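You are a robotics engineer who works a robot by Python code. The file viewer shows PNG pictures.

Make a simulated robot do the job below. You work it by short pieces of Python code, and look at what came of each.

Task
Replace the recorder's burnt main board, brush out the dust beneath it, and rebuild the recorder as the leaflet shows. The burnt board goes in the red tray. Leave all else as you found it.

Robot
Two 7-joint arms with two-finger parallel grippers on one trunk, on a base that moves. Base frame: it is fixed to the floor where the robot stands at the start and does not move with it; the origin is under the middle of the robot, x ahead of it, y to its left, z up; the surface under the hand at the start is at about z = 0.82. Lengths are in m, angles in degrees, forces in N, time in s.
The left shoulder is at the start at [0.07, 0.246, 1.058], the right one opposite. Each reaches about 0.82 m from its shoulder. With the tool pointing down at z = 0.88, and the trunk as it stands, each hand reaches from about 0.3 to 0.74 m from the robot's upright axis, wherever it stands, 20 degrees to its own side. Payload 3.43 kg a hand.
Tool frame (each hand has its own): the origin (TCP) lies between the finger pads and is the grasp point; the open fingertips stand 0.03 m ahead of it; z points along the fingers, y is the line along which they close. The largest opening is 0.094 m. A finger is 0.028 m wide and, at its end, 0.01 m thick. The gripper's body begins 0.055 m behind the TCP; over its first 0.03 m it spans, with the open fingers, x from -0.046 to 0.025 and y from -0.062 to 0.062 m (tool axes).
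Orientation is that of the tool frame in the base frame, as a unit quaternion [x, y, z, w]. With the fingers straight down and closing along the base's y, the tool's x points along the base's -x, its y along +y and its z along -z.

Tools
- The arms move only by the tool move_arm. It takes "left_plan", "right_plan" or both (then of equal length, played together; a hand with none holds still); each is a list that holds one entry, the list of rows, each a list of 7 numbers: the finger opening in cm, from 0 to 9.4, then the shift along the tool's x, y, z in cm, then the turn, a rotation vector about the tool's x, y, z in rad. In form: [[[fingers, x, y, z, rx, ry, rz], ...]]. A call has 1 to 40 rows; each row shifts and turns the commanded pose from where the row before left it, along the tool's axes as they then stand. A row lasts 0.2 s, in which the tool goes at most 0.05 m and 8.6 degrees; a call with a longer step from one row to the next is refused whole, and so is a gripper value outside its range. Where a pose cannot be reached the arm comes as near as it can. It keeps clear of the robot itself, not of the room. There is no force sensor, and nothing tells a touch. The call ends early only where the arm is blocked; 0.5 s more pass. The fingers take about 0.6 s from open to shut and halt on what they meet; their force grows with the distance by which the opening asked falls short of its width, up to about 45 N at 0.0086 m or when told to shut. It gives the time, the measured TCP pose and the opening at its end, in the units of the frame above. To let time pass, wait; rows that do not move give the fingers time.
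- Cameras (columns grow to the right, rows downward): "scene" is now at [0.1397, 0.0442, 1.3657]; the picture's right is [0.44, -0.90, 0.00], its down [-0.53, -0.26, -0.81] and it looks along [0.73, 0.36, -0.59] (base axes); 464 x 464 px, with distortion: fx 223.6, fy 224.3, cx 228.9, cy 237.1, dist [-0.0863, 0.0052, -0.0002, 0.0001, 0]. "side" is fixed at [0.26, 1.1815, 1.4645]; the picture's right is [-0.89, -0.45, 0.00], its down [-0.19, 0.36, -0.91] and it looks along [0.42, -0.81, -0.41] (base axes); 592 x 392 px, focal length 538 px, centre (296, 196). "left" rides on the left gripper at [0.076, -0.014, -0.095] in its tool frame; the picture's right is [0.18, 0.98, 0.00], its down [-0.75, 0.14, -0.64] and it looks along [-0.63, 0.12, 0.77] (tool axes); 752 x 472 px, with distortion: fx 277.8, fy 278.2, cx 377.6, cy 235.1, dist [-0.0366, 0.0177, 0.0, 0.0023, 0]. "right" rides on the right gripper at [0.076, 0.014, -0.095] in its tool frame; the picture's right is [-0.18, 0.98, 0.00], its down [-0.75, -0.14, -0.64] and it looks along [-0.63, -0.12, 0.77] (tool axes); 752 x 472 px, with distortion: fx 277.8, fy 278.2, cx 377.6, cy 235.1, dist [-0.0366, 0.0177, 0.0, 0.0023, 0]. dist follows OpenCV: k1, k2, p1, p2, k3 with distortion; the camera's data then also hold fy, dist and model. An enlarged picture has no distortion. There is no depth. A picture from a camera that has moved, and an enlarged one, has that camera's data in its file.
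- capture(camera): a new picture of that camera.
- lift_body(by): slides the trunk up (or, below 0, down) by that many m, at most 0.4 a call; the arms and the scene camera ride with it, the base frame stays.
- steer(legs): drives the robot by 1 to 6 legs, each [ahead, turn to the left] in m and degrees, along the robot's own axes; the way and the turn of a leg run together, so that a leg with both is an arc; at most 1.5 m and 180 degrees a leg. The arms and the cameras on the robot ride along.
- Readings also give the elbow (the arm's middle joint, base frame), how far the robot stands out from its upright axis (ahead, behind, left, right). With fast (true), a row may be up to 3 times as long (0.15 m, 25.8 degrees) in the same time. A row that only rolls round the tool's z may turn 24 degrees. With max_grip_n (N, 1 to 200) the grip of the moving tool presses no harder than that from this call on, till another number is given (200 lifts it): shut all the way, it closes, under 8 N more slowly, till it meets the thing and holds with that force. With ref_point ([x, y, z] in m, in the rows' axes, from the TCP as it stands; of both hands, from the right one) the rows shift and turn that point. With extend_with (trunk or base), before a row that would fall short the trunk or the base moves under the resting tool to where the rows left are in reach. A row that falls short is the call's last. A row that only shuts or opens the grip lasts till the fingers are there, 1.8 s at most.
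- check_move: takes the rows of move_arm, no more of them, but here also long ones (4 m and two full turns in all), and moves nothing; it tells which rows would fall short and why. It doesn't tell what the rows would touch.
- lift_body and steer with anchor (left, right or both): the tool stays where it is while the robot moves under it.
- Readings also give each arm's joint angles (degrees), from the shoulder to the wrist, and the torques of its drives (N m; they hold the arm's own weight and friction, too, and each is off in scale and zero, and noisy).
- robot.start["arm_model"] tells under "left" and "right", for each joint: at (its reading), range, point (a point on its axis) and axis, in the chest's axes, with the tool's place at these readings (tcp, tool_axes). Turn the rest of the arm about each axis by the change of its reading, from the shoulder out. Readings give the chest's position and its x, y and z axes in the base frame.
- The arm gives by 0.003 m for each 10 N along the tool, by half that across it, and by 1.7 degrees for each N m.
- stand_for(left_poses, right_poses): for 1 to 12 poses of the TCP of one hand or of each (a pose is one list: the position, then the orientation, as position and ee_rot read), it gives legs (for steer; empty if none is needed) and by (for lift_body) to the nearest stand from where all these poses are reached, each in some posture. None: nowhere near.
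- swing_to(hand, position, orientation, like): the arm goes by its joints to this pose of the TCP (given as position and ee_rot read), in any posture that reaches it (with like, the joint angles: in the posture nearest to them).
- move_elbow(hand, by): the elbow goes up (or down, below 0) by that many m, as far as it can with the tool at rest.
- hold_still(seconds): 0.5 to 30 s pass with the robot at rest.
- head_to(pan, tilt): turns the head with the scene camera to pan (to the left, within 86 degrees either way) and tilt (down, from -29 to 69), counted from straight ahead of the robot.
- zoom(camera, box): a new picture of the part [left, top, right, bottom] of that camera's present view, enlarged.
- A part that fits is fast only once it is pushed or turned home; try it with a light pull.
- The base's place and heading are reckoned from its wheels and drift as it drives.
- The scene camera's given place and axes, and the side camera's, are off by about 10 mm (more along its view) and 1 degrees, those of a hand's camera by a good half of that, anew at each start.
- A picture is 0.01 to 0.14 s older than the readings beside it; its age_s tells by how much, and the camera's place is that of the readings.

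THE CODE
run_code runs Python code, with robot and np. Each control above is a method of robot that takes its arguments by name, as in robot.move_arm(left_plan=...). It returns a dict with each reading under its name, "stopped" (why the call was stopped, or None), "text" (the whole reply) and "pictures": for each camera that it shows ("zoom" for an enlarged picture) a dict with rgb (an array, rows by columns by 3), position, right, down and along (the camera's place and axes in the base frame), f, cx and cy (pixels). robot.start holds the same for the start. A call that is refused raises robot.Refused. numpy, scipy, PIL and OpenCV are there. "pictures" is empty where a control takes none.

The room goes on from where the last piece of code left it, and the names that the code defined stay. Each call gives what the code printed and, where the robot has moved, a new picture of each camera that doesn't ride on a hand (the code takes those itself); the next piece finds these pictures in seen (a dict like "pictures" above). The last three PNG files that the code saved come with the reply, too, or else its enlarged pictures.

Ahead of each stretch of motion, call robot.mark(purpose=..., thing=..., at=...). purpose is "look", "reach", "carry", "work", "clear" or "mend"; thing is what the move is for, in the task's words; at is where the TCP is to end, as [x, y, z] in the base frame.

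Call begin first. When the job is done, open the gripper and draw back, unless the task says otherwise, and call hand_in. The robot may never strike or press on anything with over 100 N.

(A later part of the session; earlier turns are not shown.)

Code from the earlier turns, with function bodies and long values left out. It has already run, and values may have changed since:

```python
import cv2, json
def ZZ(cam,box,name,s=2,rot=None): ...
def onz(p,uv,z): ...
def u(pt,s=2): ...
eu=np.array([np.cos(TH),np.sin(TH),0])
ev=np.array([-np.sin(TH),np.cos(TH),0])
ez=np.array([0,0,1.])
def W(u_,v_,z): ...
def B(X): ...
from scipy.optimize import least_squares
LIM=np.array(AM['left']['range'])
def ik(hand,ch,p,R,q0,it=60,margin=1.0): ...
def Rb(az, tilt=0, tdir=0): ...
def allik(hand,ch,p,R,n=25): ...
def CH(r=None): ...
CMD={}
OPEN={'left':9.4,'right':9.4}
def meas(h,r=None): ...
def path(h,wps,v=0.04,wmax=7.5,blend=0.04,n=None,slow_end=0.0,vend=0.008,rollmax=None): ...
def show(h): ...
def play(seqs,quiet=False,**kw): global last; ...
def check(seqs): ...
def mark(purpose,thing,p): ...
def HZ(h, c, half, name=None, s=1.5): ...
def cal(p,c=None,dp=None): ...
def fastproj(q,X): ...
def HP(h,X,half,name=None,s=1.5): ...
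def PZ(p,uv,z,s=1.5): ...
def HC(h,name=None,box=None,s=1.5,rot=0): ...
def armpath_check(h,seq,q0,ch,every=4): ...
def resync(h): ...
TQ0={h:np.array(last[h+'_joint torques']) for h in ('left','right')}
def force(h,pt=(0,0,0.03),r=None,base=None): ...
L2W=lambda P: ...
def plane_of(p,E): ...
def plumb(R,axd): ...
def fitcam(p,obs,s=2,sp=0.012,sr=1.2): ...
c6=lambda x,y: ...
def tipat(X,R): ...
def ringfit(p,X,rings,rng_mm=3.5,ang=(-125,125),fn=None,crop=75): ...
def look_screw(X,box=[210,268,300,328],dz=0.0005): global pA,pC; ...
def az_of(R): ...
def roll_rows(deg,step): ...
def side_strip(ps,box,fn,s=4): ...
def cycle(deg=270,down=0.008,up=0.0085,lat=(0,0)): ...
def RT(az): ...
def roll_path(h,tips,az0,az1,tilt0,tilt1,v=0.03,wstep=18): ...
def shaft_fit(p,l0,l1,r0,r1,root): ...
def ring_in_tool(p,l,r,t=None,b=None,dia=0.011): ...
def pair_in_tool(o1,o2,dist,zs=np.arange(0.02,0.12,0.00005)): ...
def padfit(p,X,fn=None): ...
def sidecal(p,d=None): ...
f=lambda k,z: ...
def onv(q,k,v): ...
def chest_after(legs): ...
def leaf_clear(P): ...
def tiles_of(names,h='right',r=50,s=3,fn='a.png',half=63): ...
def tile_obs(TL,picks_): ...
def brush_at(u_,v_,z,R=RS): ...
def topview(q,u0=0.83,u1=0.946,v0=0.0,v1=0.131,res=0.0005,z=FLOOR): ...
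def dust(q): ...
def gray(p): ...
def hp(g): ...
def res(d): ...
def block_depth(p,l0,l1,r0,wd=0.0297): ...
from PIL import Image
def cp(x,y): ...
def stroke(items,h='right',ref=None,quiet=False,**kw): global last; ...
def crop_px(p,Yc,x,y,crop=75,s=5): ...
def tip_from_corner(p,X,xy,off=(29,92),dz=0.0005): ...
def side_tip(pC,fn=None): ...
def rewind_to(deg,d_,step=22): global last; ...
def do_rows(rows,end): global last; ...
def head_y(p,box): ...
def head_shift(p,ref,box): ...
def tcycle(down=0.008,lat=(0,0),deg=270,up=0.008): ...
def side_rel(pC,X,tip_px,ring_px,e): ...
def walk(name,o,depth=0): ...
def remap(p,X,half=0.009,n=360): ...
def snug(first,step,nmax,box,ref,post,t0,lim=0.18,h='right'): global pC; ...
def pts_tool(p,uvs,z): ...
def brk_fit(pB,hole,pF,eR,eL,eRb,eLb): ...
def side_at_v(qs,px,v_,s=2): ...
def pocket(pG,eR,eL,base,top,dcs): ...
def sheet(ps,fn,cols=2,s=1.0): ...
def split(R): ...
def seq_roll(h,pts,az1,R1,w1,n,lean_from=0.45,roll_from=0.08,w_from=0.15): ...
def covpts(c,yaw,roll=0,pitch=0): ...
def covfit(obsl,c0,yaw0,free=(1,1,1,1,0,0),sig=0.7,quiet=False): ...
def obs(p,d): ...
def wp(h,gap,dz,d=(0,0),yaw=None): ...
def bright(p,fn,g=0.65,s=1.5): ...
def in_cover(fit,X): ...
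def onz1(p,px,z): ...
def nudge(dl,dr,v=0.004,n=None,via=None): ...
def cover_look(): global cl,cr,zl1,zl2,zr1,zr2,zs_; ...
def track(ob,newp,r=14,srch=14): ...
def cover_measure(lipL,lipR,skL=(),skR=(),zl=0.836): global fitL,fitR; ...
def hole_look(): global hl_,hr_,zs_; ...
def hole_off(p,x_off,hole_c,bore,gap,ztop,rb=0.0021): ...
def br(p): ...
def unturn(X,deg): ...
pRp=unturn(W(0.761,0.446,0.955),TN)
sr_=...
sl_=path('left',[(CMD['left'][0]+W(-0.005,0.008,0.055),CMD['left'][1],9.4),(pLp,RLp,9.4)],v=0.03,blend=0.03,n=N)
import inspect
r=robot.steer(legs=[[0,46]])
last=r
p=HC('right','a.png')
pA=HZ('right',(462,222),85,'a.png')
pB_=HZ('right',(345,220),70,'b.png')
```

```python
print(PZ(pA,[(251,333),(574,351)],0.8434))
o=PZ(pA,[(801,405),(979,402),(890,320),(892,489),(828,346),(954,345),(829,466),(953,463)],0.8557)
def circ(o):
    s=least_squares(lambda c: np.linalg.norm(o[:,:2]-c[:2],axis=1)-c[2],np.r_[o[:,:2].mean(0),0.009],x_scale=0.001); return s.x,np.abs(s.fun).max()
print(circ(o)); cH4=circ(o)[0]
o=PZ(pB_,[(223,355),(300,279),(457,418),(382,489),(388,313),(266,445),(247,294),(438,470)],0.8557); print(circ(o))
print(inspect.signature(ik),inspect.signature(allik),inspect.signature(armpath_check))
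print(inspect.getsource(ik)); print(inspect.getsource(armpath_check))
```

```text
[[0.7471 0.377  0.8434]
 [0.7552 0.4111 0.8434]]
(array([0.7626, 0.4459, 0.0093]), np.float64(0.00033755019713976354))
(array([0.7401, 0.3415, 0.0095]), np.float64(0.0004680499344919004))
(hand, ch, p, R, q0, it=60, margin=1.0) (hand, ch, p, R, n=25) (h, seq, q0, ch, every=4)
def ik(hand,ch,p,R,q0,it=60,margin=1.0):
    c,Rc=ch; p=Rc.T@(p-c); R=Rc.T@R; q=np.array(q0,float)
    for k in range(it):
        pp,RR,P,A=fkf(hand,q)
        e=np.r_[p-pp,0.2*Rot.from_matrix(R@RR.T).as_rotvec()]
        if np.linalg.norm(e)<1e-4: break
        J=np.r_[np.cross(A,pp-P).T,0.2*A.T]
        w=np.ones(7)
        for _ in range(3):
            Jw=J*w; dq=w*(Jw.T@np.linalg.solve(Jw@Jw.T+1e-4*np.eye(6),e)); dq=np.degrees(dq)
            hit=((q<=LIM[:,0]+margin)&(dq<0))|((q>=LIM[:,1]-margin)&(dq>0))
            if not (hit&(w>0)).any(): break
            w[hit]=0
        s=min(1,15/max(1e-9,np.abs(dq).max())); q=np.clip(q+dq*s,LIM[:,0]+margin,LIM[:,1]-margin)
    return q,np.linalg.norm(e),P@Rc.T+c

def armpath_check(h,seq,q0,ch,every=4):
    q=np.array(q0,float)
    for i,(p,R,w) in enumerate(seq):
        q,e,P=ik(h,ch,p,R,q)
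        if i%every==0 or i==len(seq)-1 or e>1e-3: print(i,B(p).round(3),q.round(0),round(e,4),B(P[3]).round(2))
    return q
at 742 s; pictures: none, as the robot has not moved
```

```python
ch=CH(last); q=np.array(last['right_joint angles'])
for nm,pt in [('H4',(0.7626,0.4459,0.877)),('H1',(0.74,0.3415,0.877)),('L',(0.890,0.152,0.912)),('R',(0.893,-0.097,0.912))]:
    q1,e,P=ik('right',ch,W(*pt),Rb(181),q); print(nm,q1.round(0),round(e,4),B(P[3]).round(2),'az range',round(181+q1[6]-172),round(181+q1[6]+172))
print(LIM)
```

```text
H4 [131.   7.  -1.  73.  14. -67.  63.] 0.0 [0.55 0.24 1.22] az range 72 416
H1 [146.  13.  -8.  98.   6. -54.  54.] 0.0 [0.54 0.17 1.28] az range 63 407
L [149.  37. -23.  76.   2. -72.  37.] 0.0 [0.6  0.07 1.24] az range 46 390
R [167.  51. -53.  66.   4. -77.  11.] 0.0 [ 0.58 -0.03  1.22] az range 20 364
[[ -66.  170.]
 [ -23.  147.]
 [-147.  147.]
 [   2.  144.]
 [-164.  164.]
 [-164.  164.]
 [-172.  172.]]
at 742 s; pictures: none, as the robot has not moved
```

```python
g4=W(0.7626,0.4459,0.8775)
mark('reach','thumb screw',g4)
sq=path('right',[(W(0.7626,0.4459,0.91),Rb(184),3.1),(g4,Rb(184),3.0)],v=0.025,blend=0.025,slow_end=0.015)
print(len(sq)); r=play({'right':sq})
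p=HC('right'); pA=HP('right',W(0.7626,0.4459,0.8557),110,'a.png')
```

```text
7
right at [0.7644 0.4457 0.8756] err mm [ 1.8 -0.2 -1.9] deg [-0.23  0.03  0.19] w 0.0305 q [130.5, 7.6, -0.9, 72.9, 13.2, -67.4, 59.6] elb [0.55 0.24 1.23] tq [17.08, -0.3, 1.67, -7.27, -0.19, 0.22, 0.2] cz 1.0585
at 744 s; pictures: scene, side, a.png
```

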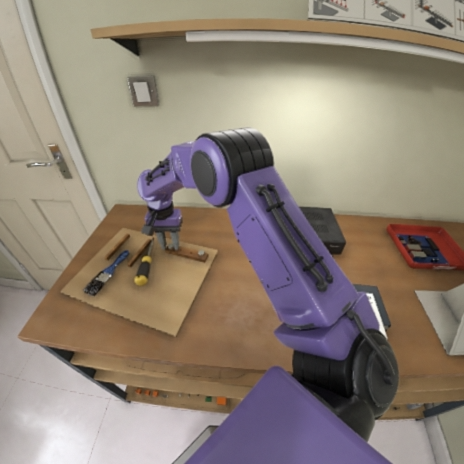

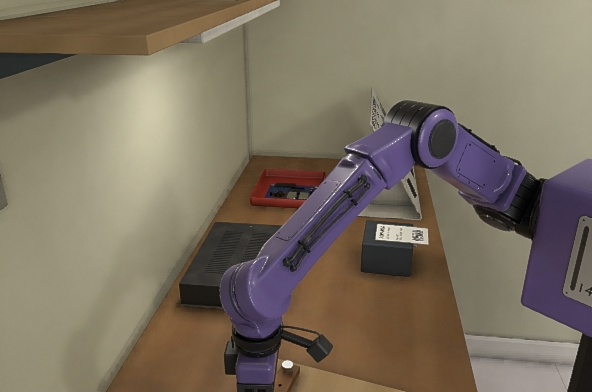

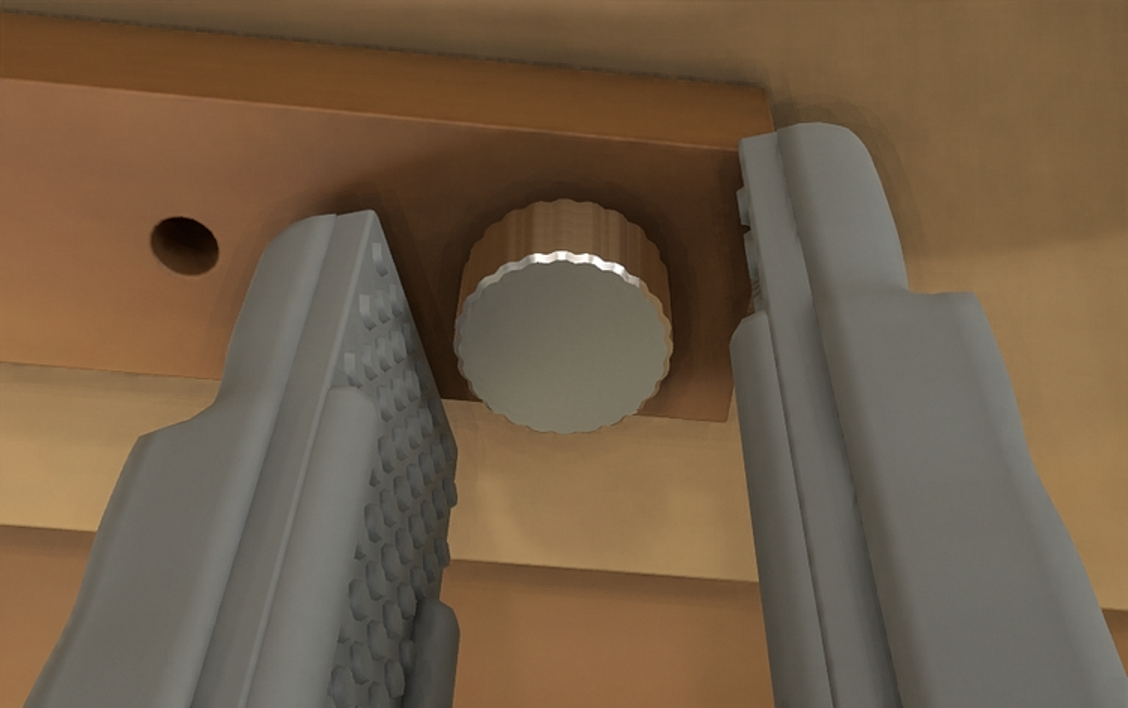

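```python
def headfit(p,px,r=0.0094,z=None):
    f=lambda c: np.linalg.norm(pts_tool(p,px,c[2] if z is None else z)[:,:2]-c[:2],axis=1)-r
    s=least_squares(f,[0,0,0.02],x_scale=0.001); print('head in tool mm',(s.x*1000).round(2),'res',(np.abs(s.fun).max()*1000).round(2)); return s.x
px=[(454,346),(671,343),(563,258),(564,433),(485,284),(640,281),(485,405),(641,406)]
e=headfit(pA,px)
print(circ(PZ(pA,px,0.8557)),PZ(pA,[(184,246)],0.8434),B(pA['tcp'][0]))
```

```text
head in tool mm [ 1.01 -1.92 22.48] res 0.24
(array([0.7619, 0.4457, 0.0092]), np.float64(0.00023373311996502041)) [0.7544 0.4113 0.8434] [0.7639 0.4476 0.8764]
at 744 s; pictures: none, as the robot has not moved
```

```python
print(pts_tool(pA,[(373,210),(740,140)],0.030)*1000)
pc,Rc=CMD['right']; g=pc+Rc@np.array([0.0008,-0.0017,0])
mark('reach','thumb screw',g)
r=play({'right':[(g,Rc,2.6),(g,Rc,2.2),(g,Rc,0.0)]},max_grip_n=35)
pA=HP('right',W(0.7626,0.4459,0.8557),110,'a.png')
```

```text
[[ 13.7524 -16.3604  30.    ]
 [ 13.8864  16.1553  30.    ]]
right at [0.7622 0.4458 0.8764] err mm [ 0.3  1.7 -1.1] deg [-0.23  0.03  0.19] w 0.0172 q [130.8, 7.6, -0.9, 73.5, 13.1, -67.2, 59.5] elb [0.55 0.24 1.22] tq [17.09, -0.99, 1.5, -7.13, -0.1, -0.01, 0.15] cz 1.0585
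at 745 s; pictures: scene, side, a.png
```

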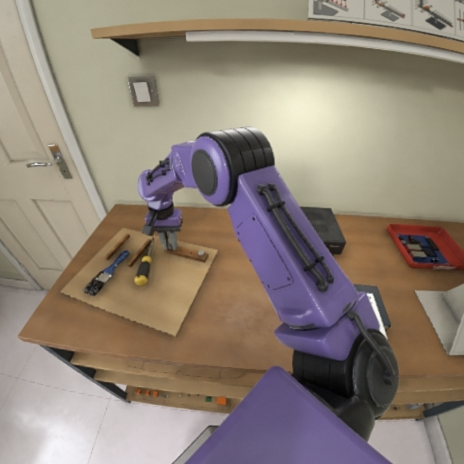

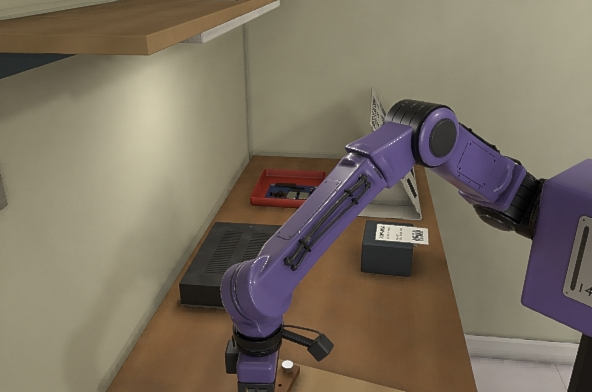

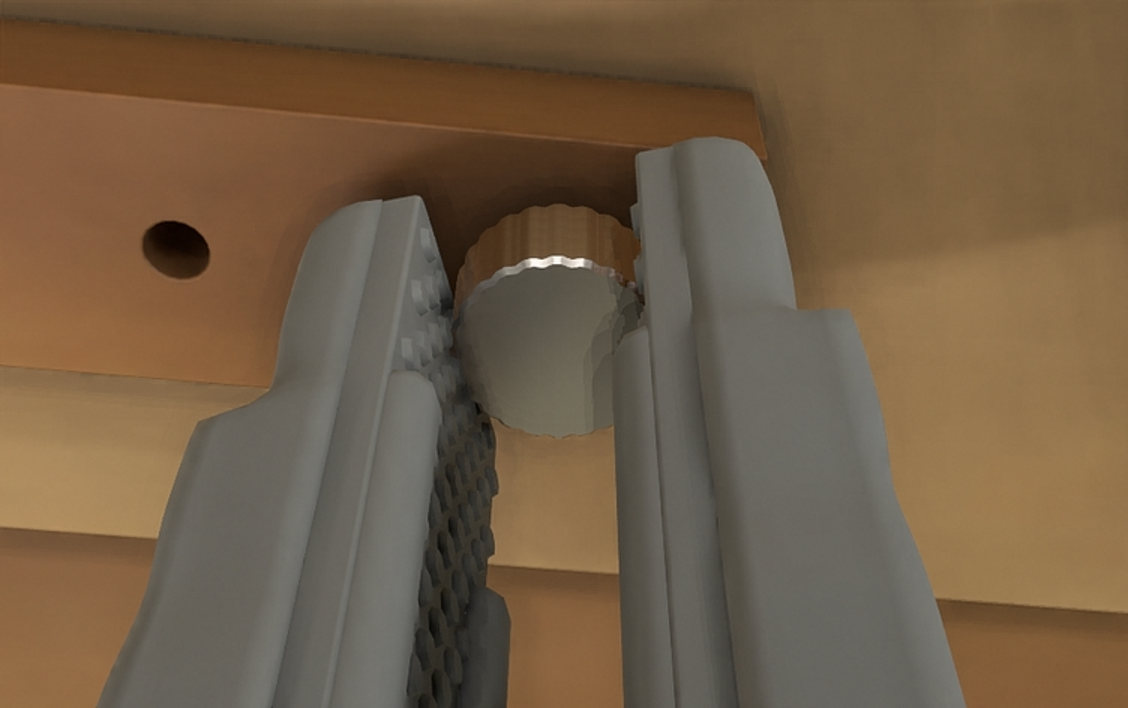

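```python
e=headfit(pA,[(452,345),(555,262),(556,437),(484,287),(484,412),(610,427),(617,276)])
pc,Rc=CMD['right']; g=pc.copy()
pm=meas('right')[0]; up=np.array([pm[0],pm[1],0.0]); 
lift=path('right',[((g+np.r_[pm[:2],g[2]])/2+ez*0.03,Rc,None)],v=0.012)
print(len(lift))
def carry_rows(h,pts,az1,n,vslow=0.02,roll_from=0.25,roll_to=0.92,v=0.06,first=0.022):
    """up out of the hole slowly, then on in one flow; roll on the way"""
    p,R=CMD[h]; az0=az_of(R); P=np.array([p]+list(pts)); 
    # blended dense path
    dense=path(h,[(x,R,None) for x in pts],v=0.001,blend=0.05,n=500); D=np.array([p]+[d[0] for d in dense])
    s=np.r_[0,np.cumsum(np.linalg.norm(np.diff(D,axis=0),axis=1))]; L=s[-1]
    ss=np.linspace(0,L,800); acc=0.010
    vv=np.minimum(v,np.minimum(np.where(ss<first,np.minimum(0.008,np.sqrt(2*acc*(ss+3e-4))),np.sqrt(0.008**2+2*acc*np.maximum(ss-first,0))),np.sqrt(2*acc*0.7*(L-ss+2e-4))))
    tt=np.r_[0,np.cumsum(np.diff(ss)/(0.5*(vv[1:]+vv[:-1])))]; N=n or int(np.ceil(tt[-1])); out=[]
    def ramp(x):
        x=np.clip(x,0,1); e=0.2
        return float(np.where(x<e,x*x/(2*e),np.where(x>1-e,1-e-(1-x)**2/(2*e),x-e/2))/(1-e))
    for k in range(1,N+1):
        sk=np.interp(tt[-1]*k/N,tt,ss); pk=np.array([np.interp(sk,s,D[:,j]) for j in range(3)])
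        out.append((pk,Rb(az0+(az1-az0)*ramp((k/N-roll_from)/(roll_to-roll_from))),OPEN[h]))
    return out
hovR=W(0.893,-0.097,0.943)
g1=(g+np.r_[pm[:2],g[2]])/2
sq=carry_rows('right',[g1+ez*0.025,g1+ez*0.085,W(0.885,-0.06,0.965),hovR],335,None,v=0.05)
print(len(sq)); q=armpath_check('right',sq,last['right_joint angles'],CH(last),every=2); print(check({'right':sq}))
```

```text
head in tool mm [-0.54 -0.36 23.5 ] res 0.07
4
21
0 [0.762 0.444 0.884] [132.   8.  -1.  74.  13. -68.  60.] 0.0 [0.55 0.23 1.23]
2 [0.762 0.445 0.899] [133.   8.  -1.  73.  14. -70.  61.] 0.0001 [0.55 0.23 1.23]
4 [0.762 0.445 0.933] [136.   8.  -1.  72.  15. -75.  63.] 0.0 [0.54 0.22 1.24]
6 [0.774 0.394 0.963] [144.  13.  -3.  79.  12. -76.  53.] 0.0 [0.54 0.18 1.27]
8 [0.797 0.301 0.963] [154.  25.  -7.  88.  -1. -74.  26.] 0.0001 [0.56 0.1  1.28]
10 [0.82  0.207 0.964] [166.  39. -13.  91. -14. -79.  -1.] 0.0001 [0.56 0.02 1.27]
12 [0.843 0.113 0.964] [169.  34. -31.  89.  -4. -75. -48.] 0.0001 [0.55 0.02 1.28]
14 [0.865 0.023 0.965] [169.  36. -43.  82.   3. -77. -90.] 0.0 [0.55 0.01 1.27]
16 [ 0.881 -0.044  0.965] [ 169.   41.  -50.   73.    6.  -81. -124.] 0.0 [ 0.56 -0.01  1.25]
18 [ 0.89  -0.083  0.951] [ 169.   47.  -52.   67.    6.  -82. -140.] 0.0 [ 0.57 -0.03  1.23]
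20 [ 0.893 -0.097  0.943] [ 169.   49.  -53.   64.    5.  -82. -141.] 0.0001 [ 0.58 -0.03  1.22]
every row is in reach
at 745 s; pictures: scene, side
```

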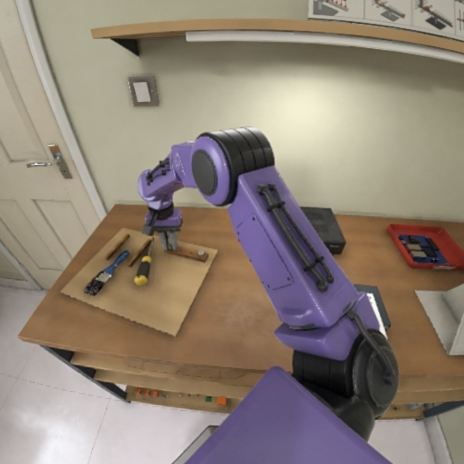

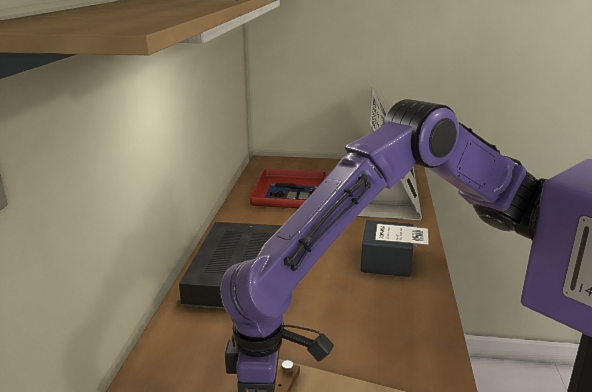

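```python
mark('carry','thumb screw',W(0.893,-0.097,0.914))
r=play({'right':sq},fast=True)
print([l for l in r['text'].split('\n') if 'allow' in l])
pA=HP('right',W(0.893,-0.097,0.893),110,'a.png')
qs=sidecal(robot.capture(camera='side')['pictures']['side']); c=fastproj(qs,W(0.893,-0.097,0.895))[0]; print(c)
boxR=[float(round(c[0]-49)),float(round(c[1]-33)),float(round(c[0]+49)),float(round(c[1]+32))]
pS=ZZ('side',boxR,'b.png')
```

```text
right at [ 0.8939 -0.0981  0.9426] err mm [ 0.9 -1.1 -0.4] deg [-0.11  0.04 -0.  ] w 0.0172 q [162.7, 46.1, -55.6, 63.6, 14.3, -81.3, -146.4] elb [ 0.58 -0.01  1.23] tq [5.86, -16.43, 1.95, -7.26, -0.1, 0.11, 0.21] cz 1.0581
["right joints allow a turn about the tool's z of: [340.0, -30.0]"]
[249.8338 219.1337]
at 750 s; pictures: scene, side, a.png, b.png
```

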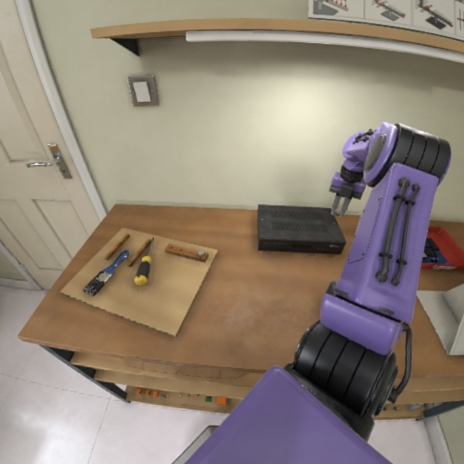

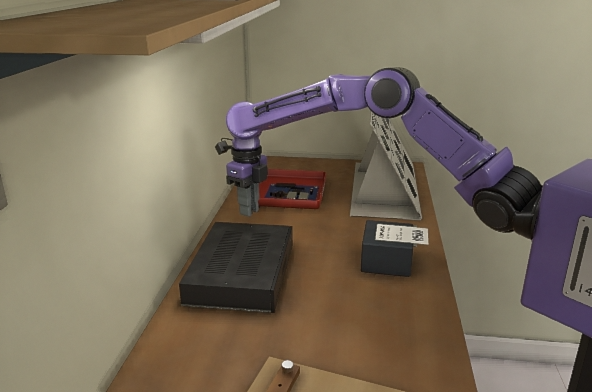

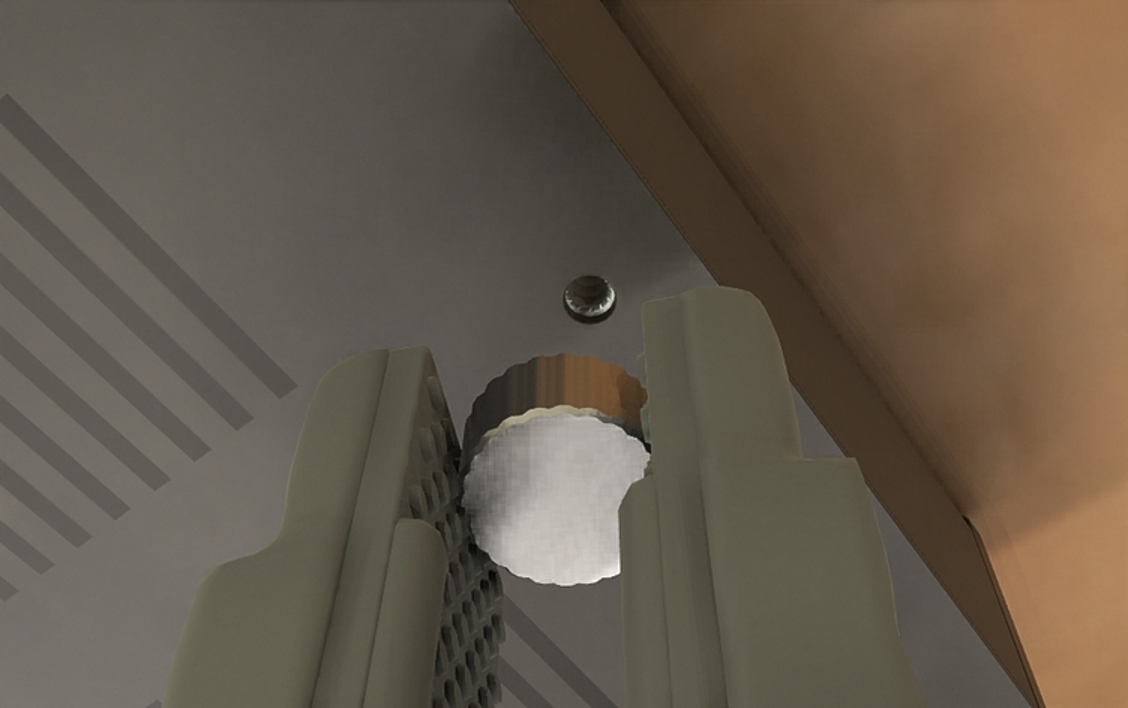

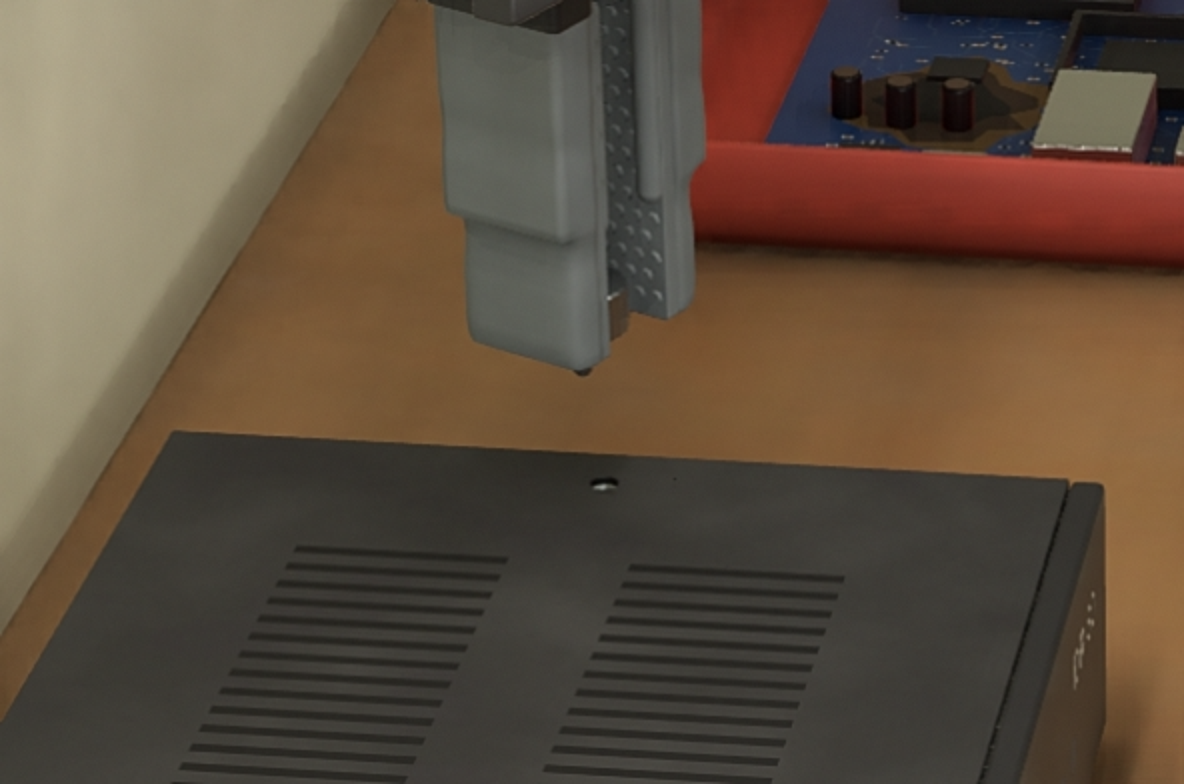

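```python
e=headfit(pA,[(462,495),(564,412),(567,585),(494,436),(494,561),(620,575),(626,426)])
t,R=pA['tcp']; print('tcp',B(t),B(meas('right')[0]))
Hh=PZ(pA,[(589,299)],0.878); print('hole',Hh, 'head',B(t+R@e))
qs=sidecal(pS)
print('side tip',side_at_v(qs,(583,372),Hh[1]),'hole',side_at_v(qs,(604,485),Hh[1]), B(onz(qs,u((604,485),2),0.878)))
pZ=HP('right',W(*Hh),40,'a.png')
```

```text
head in tool mm [-1.02 -0.25 24.07] res 0.11
tcp [ 0.8933 -0.0975  0.9431] [ 0.8939 -0.0981  0.9426]
hole [ 0.8909 -0.0985  0.878 ] head [ 0.8924 -0.0968  0.919 ]
side tip [ 0.8946 -0.0985  0.9004] hole [ 0.8913 -0.0985  0.8756] [ 0.8902 -0.0939  0.878 ]
at 750 s; pictures: a.png
```

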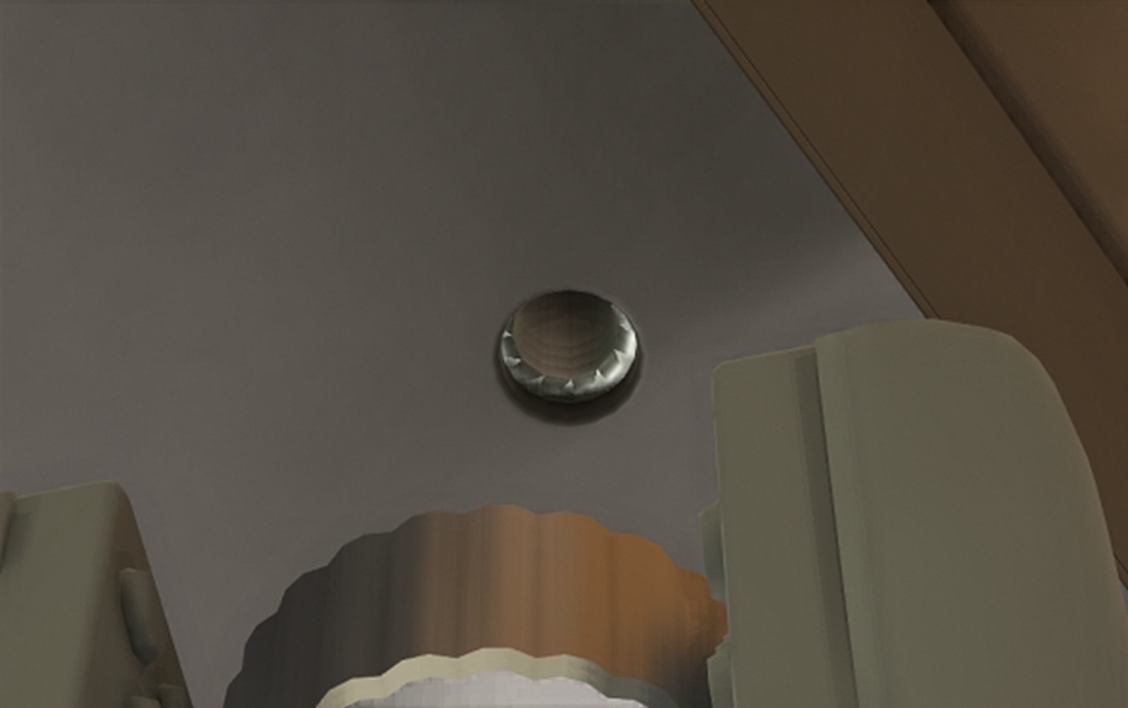

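```python
print(circ(PZ(pZ,[(495,352),(643,352),(569,288),(569,425),(517,403),(622,402),(520,305),(620,305)],0.878)))
pxh=[(462,495),(564,412),(567,585),(494,436),(494,561),(620,575),(626,426)]
for z in (0.0205,0.0215,0.0225):
    o=pts_tool(pA,pxh,z); print(z,(circ(o)[0]*1000).round(2))
```

```text
(array([ 0.8908, -0.0986,  0.003 ]), np.float64(5.042325036775947e-05))
0.0205 [1.34 0.28 9.08]
0.0215 [0.68 0.13 9.17]
0.0225 [ 0.02 -0.02  9.26]
at 750 s; pictures: none, as the robot has not moved
```

```python
pF=HC('right','a.png')
pW=HZ('right',(400,220),190,'b.png')
```

```text
at 750 s; pictures: a.png, b.png
```

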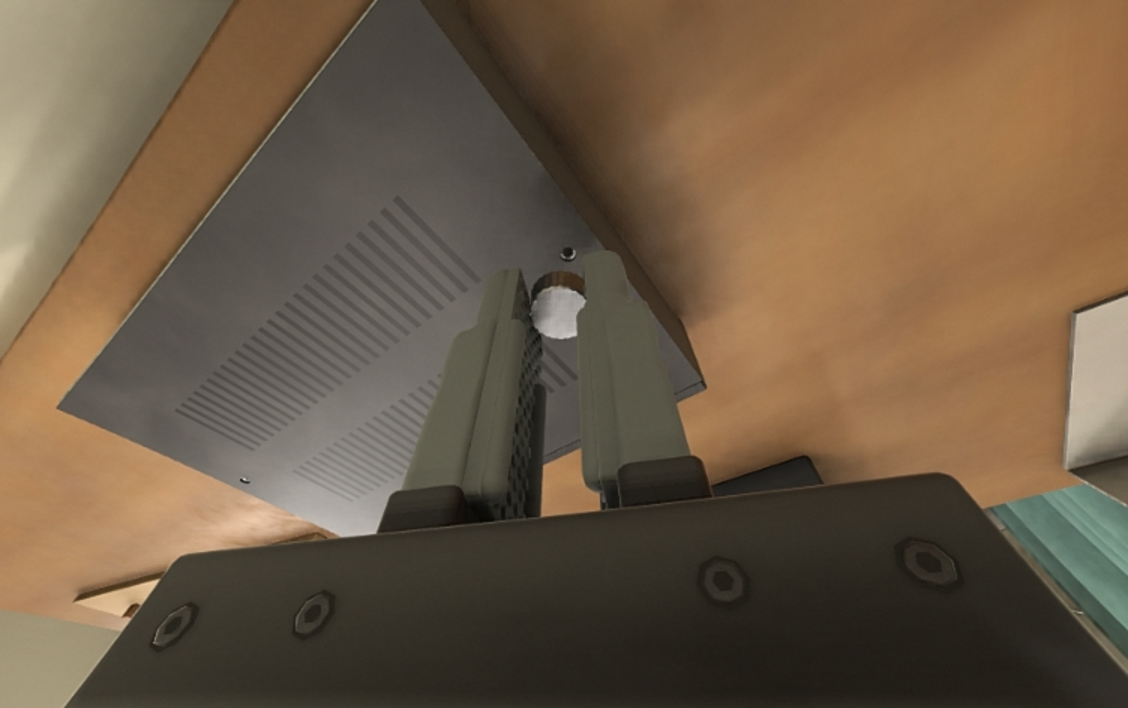

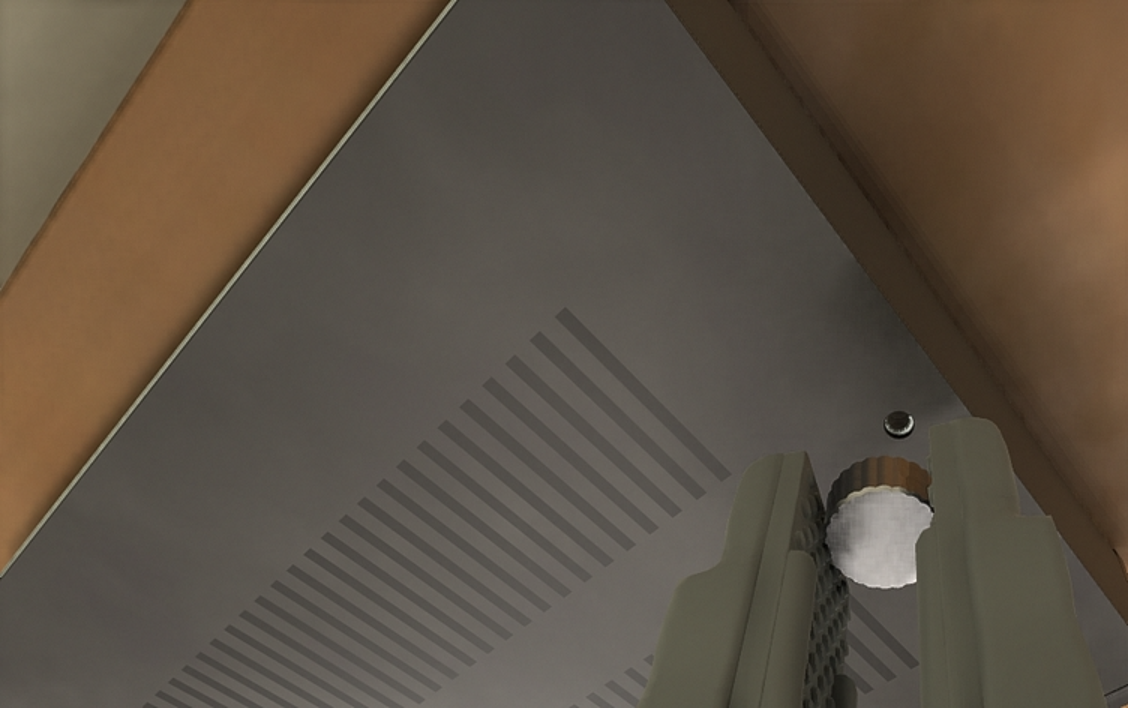

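```python
def ortho(p,ur,vr,z=0.878,res=0.0002,dp=None):
    U,V=np.meshgrid(np.arange(*ur,res),np.arange(*vr,res)); X=U.reshape(-1,1)*eu+V.reshape(-1,1)*ev+z*ez
    uv=fastproj(cal(p,dp=dp),X).astype(np.float32); g=p['rgb'].astype(np.float32).mean(2)
    return cv2.remap(g,uv[:,0].reshape(U.shape),uv[:,1].reshape(U.shape),cv2.INTER_CUBIC,borderValue=float('nan'))
def hp(im):
    im=np.where(np.isnan(im),np.nanmedian(im),im); a=cv2.GaussianBlur(im,(0,0),1.5); b=cv2.GaussianBlur(im,(0,0),12); return (a-b)/b
def align(pref,p,ur,vr,fn=None,zfree=True):
    ref=hp(ortho(pref,ur,vr))
    f=lambda d: (hp(ortho(p,ur,vr,dp=np.r_[d[0]*eu+d[1]*ev+d[2]*ez,0,0,0]))-ref).ravel()[::3]
    s=least_squares(lambda d: np.r_[f(d*1e-3),d[2]*(0.02 if zfree else 50)],np.zeros(3),diff_step=None,x_scale=1.0,jac=lambda d: np.stack([(np.r_[f((d+k)*1e-3),(d+k)[2]*(0.02 if zfree else 50)]-np.r_[f((d-k)*1e-3),(d-k)[2]*(0.02 if zfree else 50)])/0.2 for k in np.eye(3)*0.1],1),max_nfev=25)
    d=s.x*1e-3; print('hand corr mm',s.x.round(2),'rel res',round(float(np.linalg.norm(s.fun)/np.linalg.norm(ref.ravel()[::3])),2))
    if fn:
        im=hp(ortho(p,ur,vr,dp=np.r_[d[0]*eu+d[1]*ev+d[2]*ez,0,0,0])); Image.fromarray(np.clip(np.hstack([ref,im])*500+128,0,255).astype(np.uint8)).save(fn)
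    return d[0]*eu+d[1]*ev+d[2]*ez
print(PZ(pW,[(565,307),(730,474),(899,424)],0.878))
HR=W(0.8908,-0.0986,0.878); e=np.array([0.0005,0,0.0218]); pWref=pW
t,R=pA['tcp']; pc,Rc=CMD['right']
d=HR-(t+R@np.array([0.0005,0,0.040])); d[2]=0; print(B(d)*1000)
tgt=pc+d; tgt[2]=0.9225
mark('carry','thumb screw',W(0.8905,-0.0985,0.915))
sq=path('right',[(tgt+ez*0.008,Rc,None),(tgt,Rc,None)],v=0.008,blend=0.006); print(len(sq))
r=play({'right':sq})
pW=HZ('right',(400,220),190,'a.png'); pS=ZZ('side',boxR,'b.png')
```

```text
[[ 0.9446 -0.0642  0.878 ]
 [ 0.9027 -0.0642  0.878 ]
 [ 0.891  -0.0986  0.878 ]]
[-2.8763 -0.8804  0.    ]
3
right at [ 0.8914 -0.0986  0.9224] err mm [ 1.2 -0.7 -0.1] deg [-0.11  0.04 -0.  ] w 0.0172 q [159.2, 46.1, -56.7, 65.0, 17.2, -77.6, -149.9] elb [ 0.59 -0.    1.22] tq [5.85, -15.4, 2.12, -7.23, -0.3, 0.2, 0.11] cz 1.0593
at 751 s; pictures: scene, side, a.png, b.png
```

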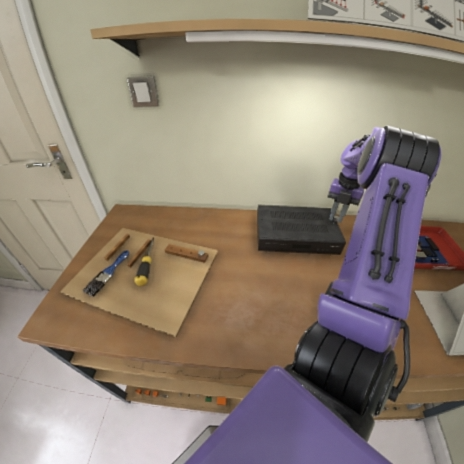

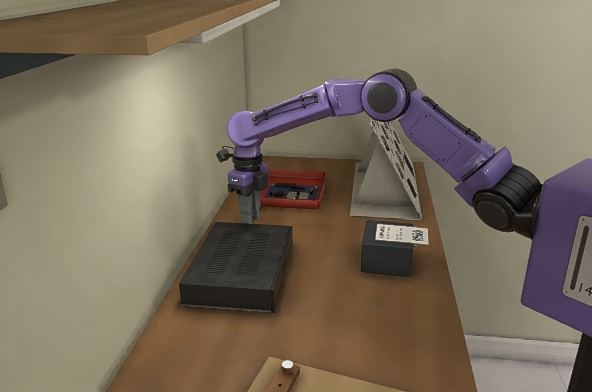

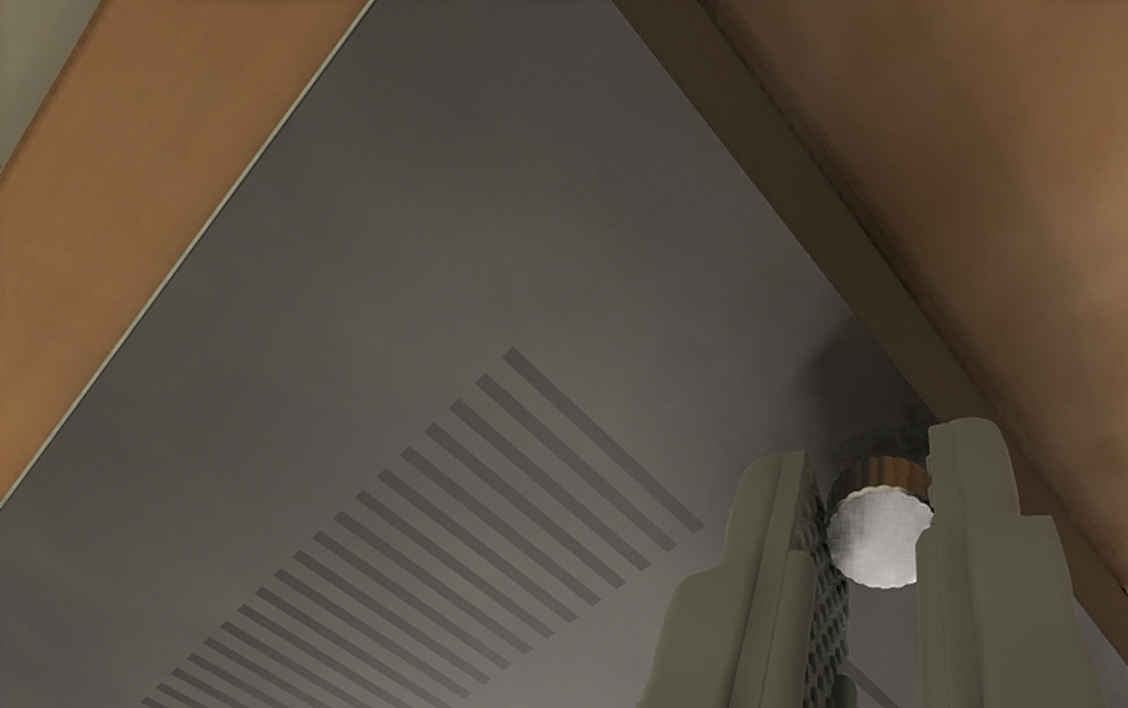

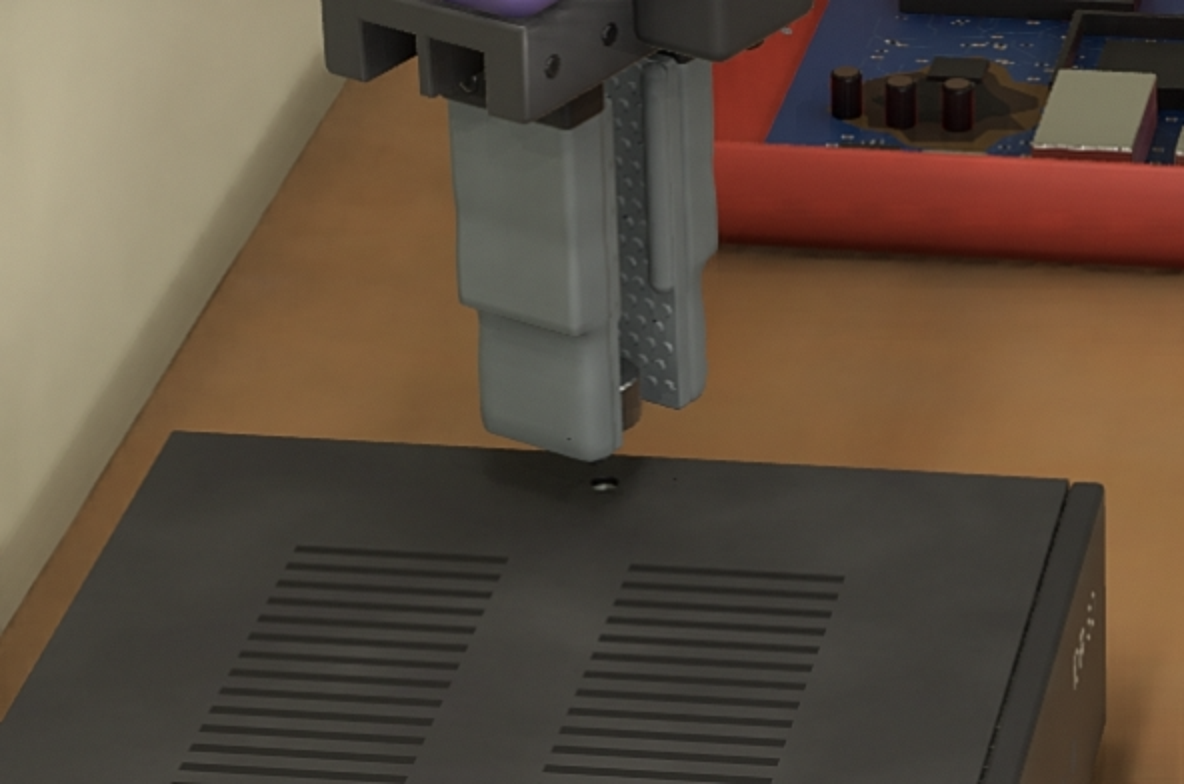

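```python
dp=align(pWref,pW,(0.897,0.952),(-0.072,0.0),fn='c.png')
t,R=pW['tcp']; tip=t+dp+R@np.array([0.0005,0,0.040]); print('tip',B(tip),'tip-hole mm',B(tip-HR)*1000)
print(side_at_v(sidecal(pS),(596,461),-0.0985),side_at_v(sidecal(pS),(604,485),-0.0985))
bright(pS,'b.png')
im=cv2.resize(pS['rgb'][190:270,260:340],None,fx=10,fy=10,interpolation=cv2.INTER_CUBIC); Image.fromarray(np.clip((im/255.)**0.55*300,0,255).astype(np.uint8)).save('b.png')
```

```text
hand corr mm [-0.81  0.88  0.27] rel res 0.12
tip [ 0.8922 -0.0989  0.8831] tip-hole mm [ 1.3597 -0.3325  5.0875]
[ 0.8927 -0.0985  0.8808] [ 0.8913 -0.0985  0.8756]
at 751 s; pictures: c.png, b.png
```

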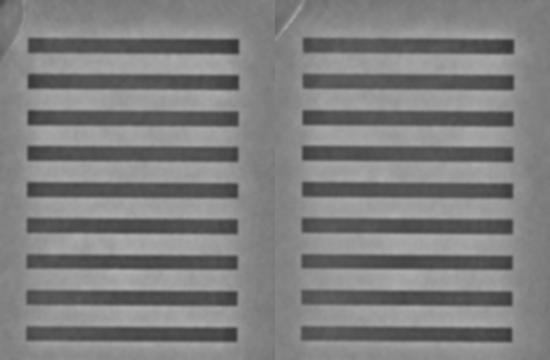

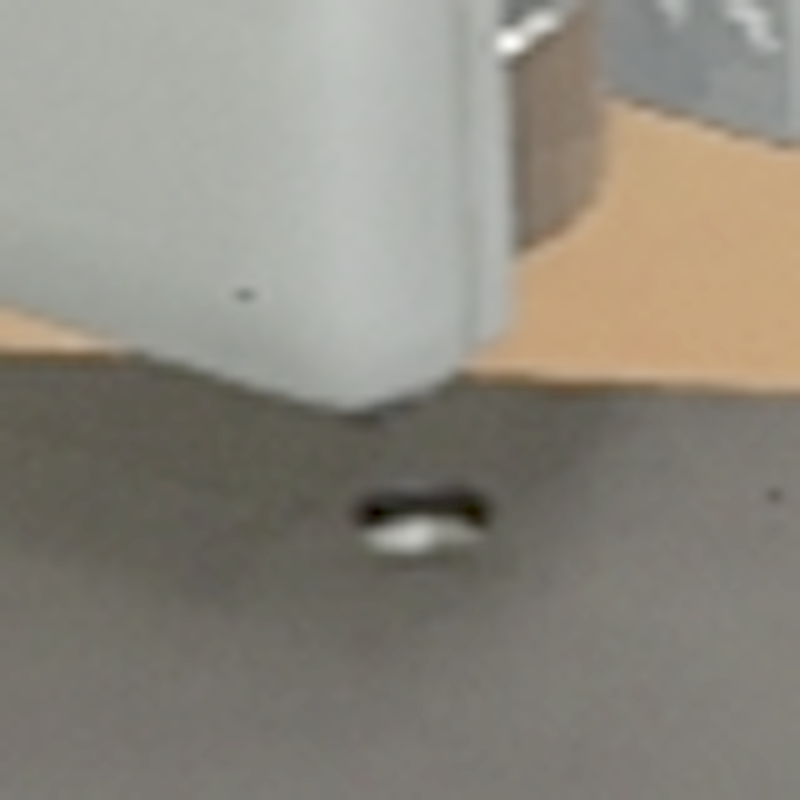

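```python
def tipoff(ref,H,ur,vr,ez_=0.040,ex=(0.0005,0),c=(400,220),name=None):
    p=HZ('right',c,190,name); dp=align(ref,p,ur,vr); t,R=p['tcp']; tip=t+dp+R@np.array([ex[0],ex[1],ez_]); print('tip-hole mm',(B(tip-H)*1000).round(2)); return tip-H
pc,Rc=CMD['right']; a=pc+W(-0.0014,0.0003,-0.002); b=a-ez*0.002
r=play({'right':[(a,Rc,0.0),(b,Rc,0.0)]})
TQ0['right']=np.array(last['right_joint torques'])
o=tipoff(pWref,HR,(0.897,0.952),(-0.072,-0.01))
```

```text
right at [ 0.8896 -0.0995  0.9186] err mm [ 0.9 -1.9  0.1] deg [-0.11  0.04 -0.  ] w 0.0172 q [159.3, 46.1, -56.9, 65.8, 16.8, -76.6, -150.2] elb [ 0.59 -0.    1.22] tq [5.6, -15.24, 1.97, -7.53, -0.22, 0.23, 0.15] cz 1.0593
hand corr mm [ 0.14 -0.96 -0.45] rel res 0.12
tip-hole mm [-0.72 -0.41  0.84]
at 752 s; pictures: scene, side, 1347_zoom.png
```

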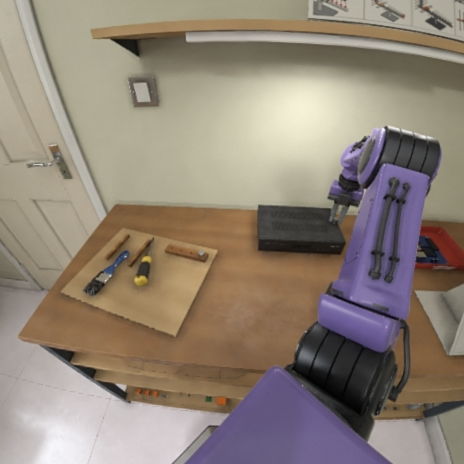

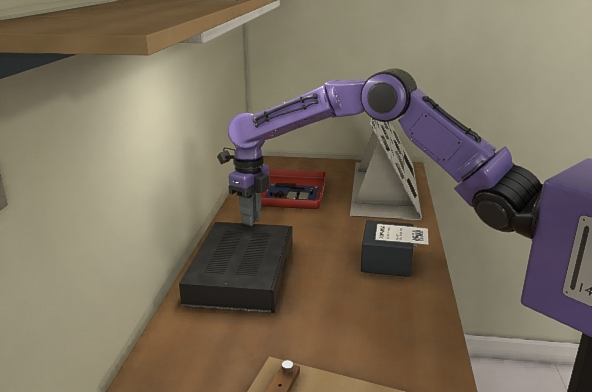

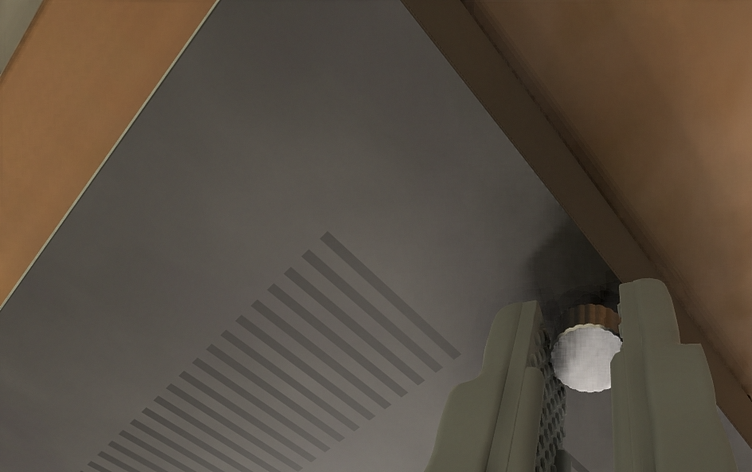

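```python
pc,Rc=CMD['right']; a=pc+W(0.0005,0.0004,-0.0017)
r=play({'right':[(a,Rc,0.0),(a-ez*0.0017,Rc,0.0),(a-ez*0.0035,Rc,0.0)]})
print(force('right',(0,0,0.035)))
o=tipoff(pWref,HR,(0.897,0.952),(-0.072,-0.01))
pA=HP('right',W(0.891,-0.0985,0.893),70,'a.png'); pS=ZZ('side',boxR,'b.png')
```

```text
right at [ 0.8898 -0.0973  0.9152] err mm [ 0.6 -0.1  1.9] deg [-0.11  0.04 -0.  ] w 0.0172 q [158.9, 46.5, -56.5, 65.8, 16.6, -76.1, -150.3] elb [ 0.59 -0.01  1.22] tq [5.89, -13.93, 2.16, -6.25, -0.18, -0.03, 0.15] cz 1.0593
[-1.5  0.8 -1.9]
hand corr mm [-0.47 -1.01 -0.16] rel res 0.14
tip-hole mm [-0.25  0.3  -3.24]
at 752 s; pictures: scene, side, a.png, b.png
```

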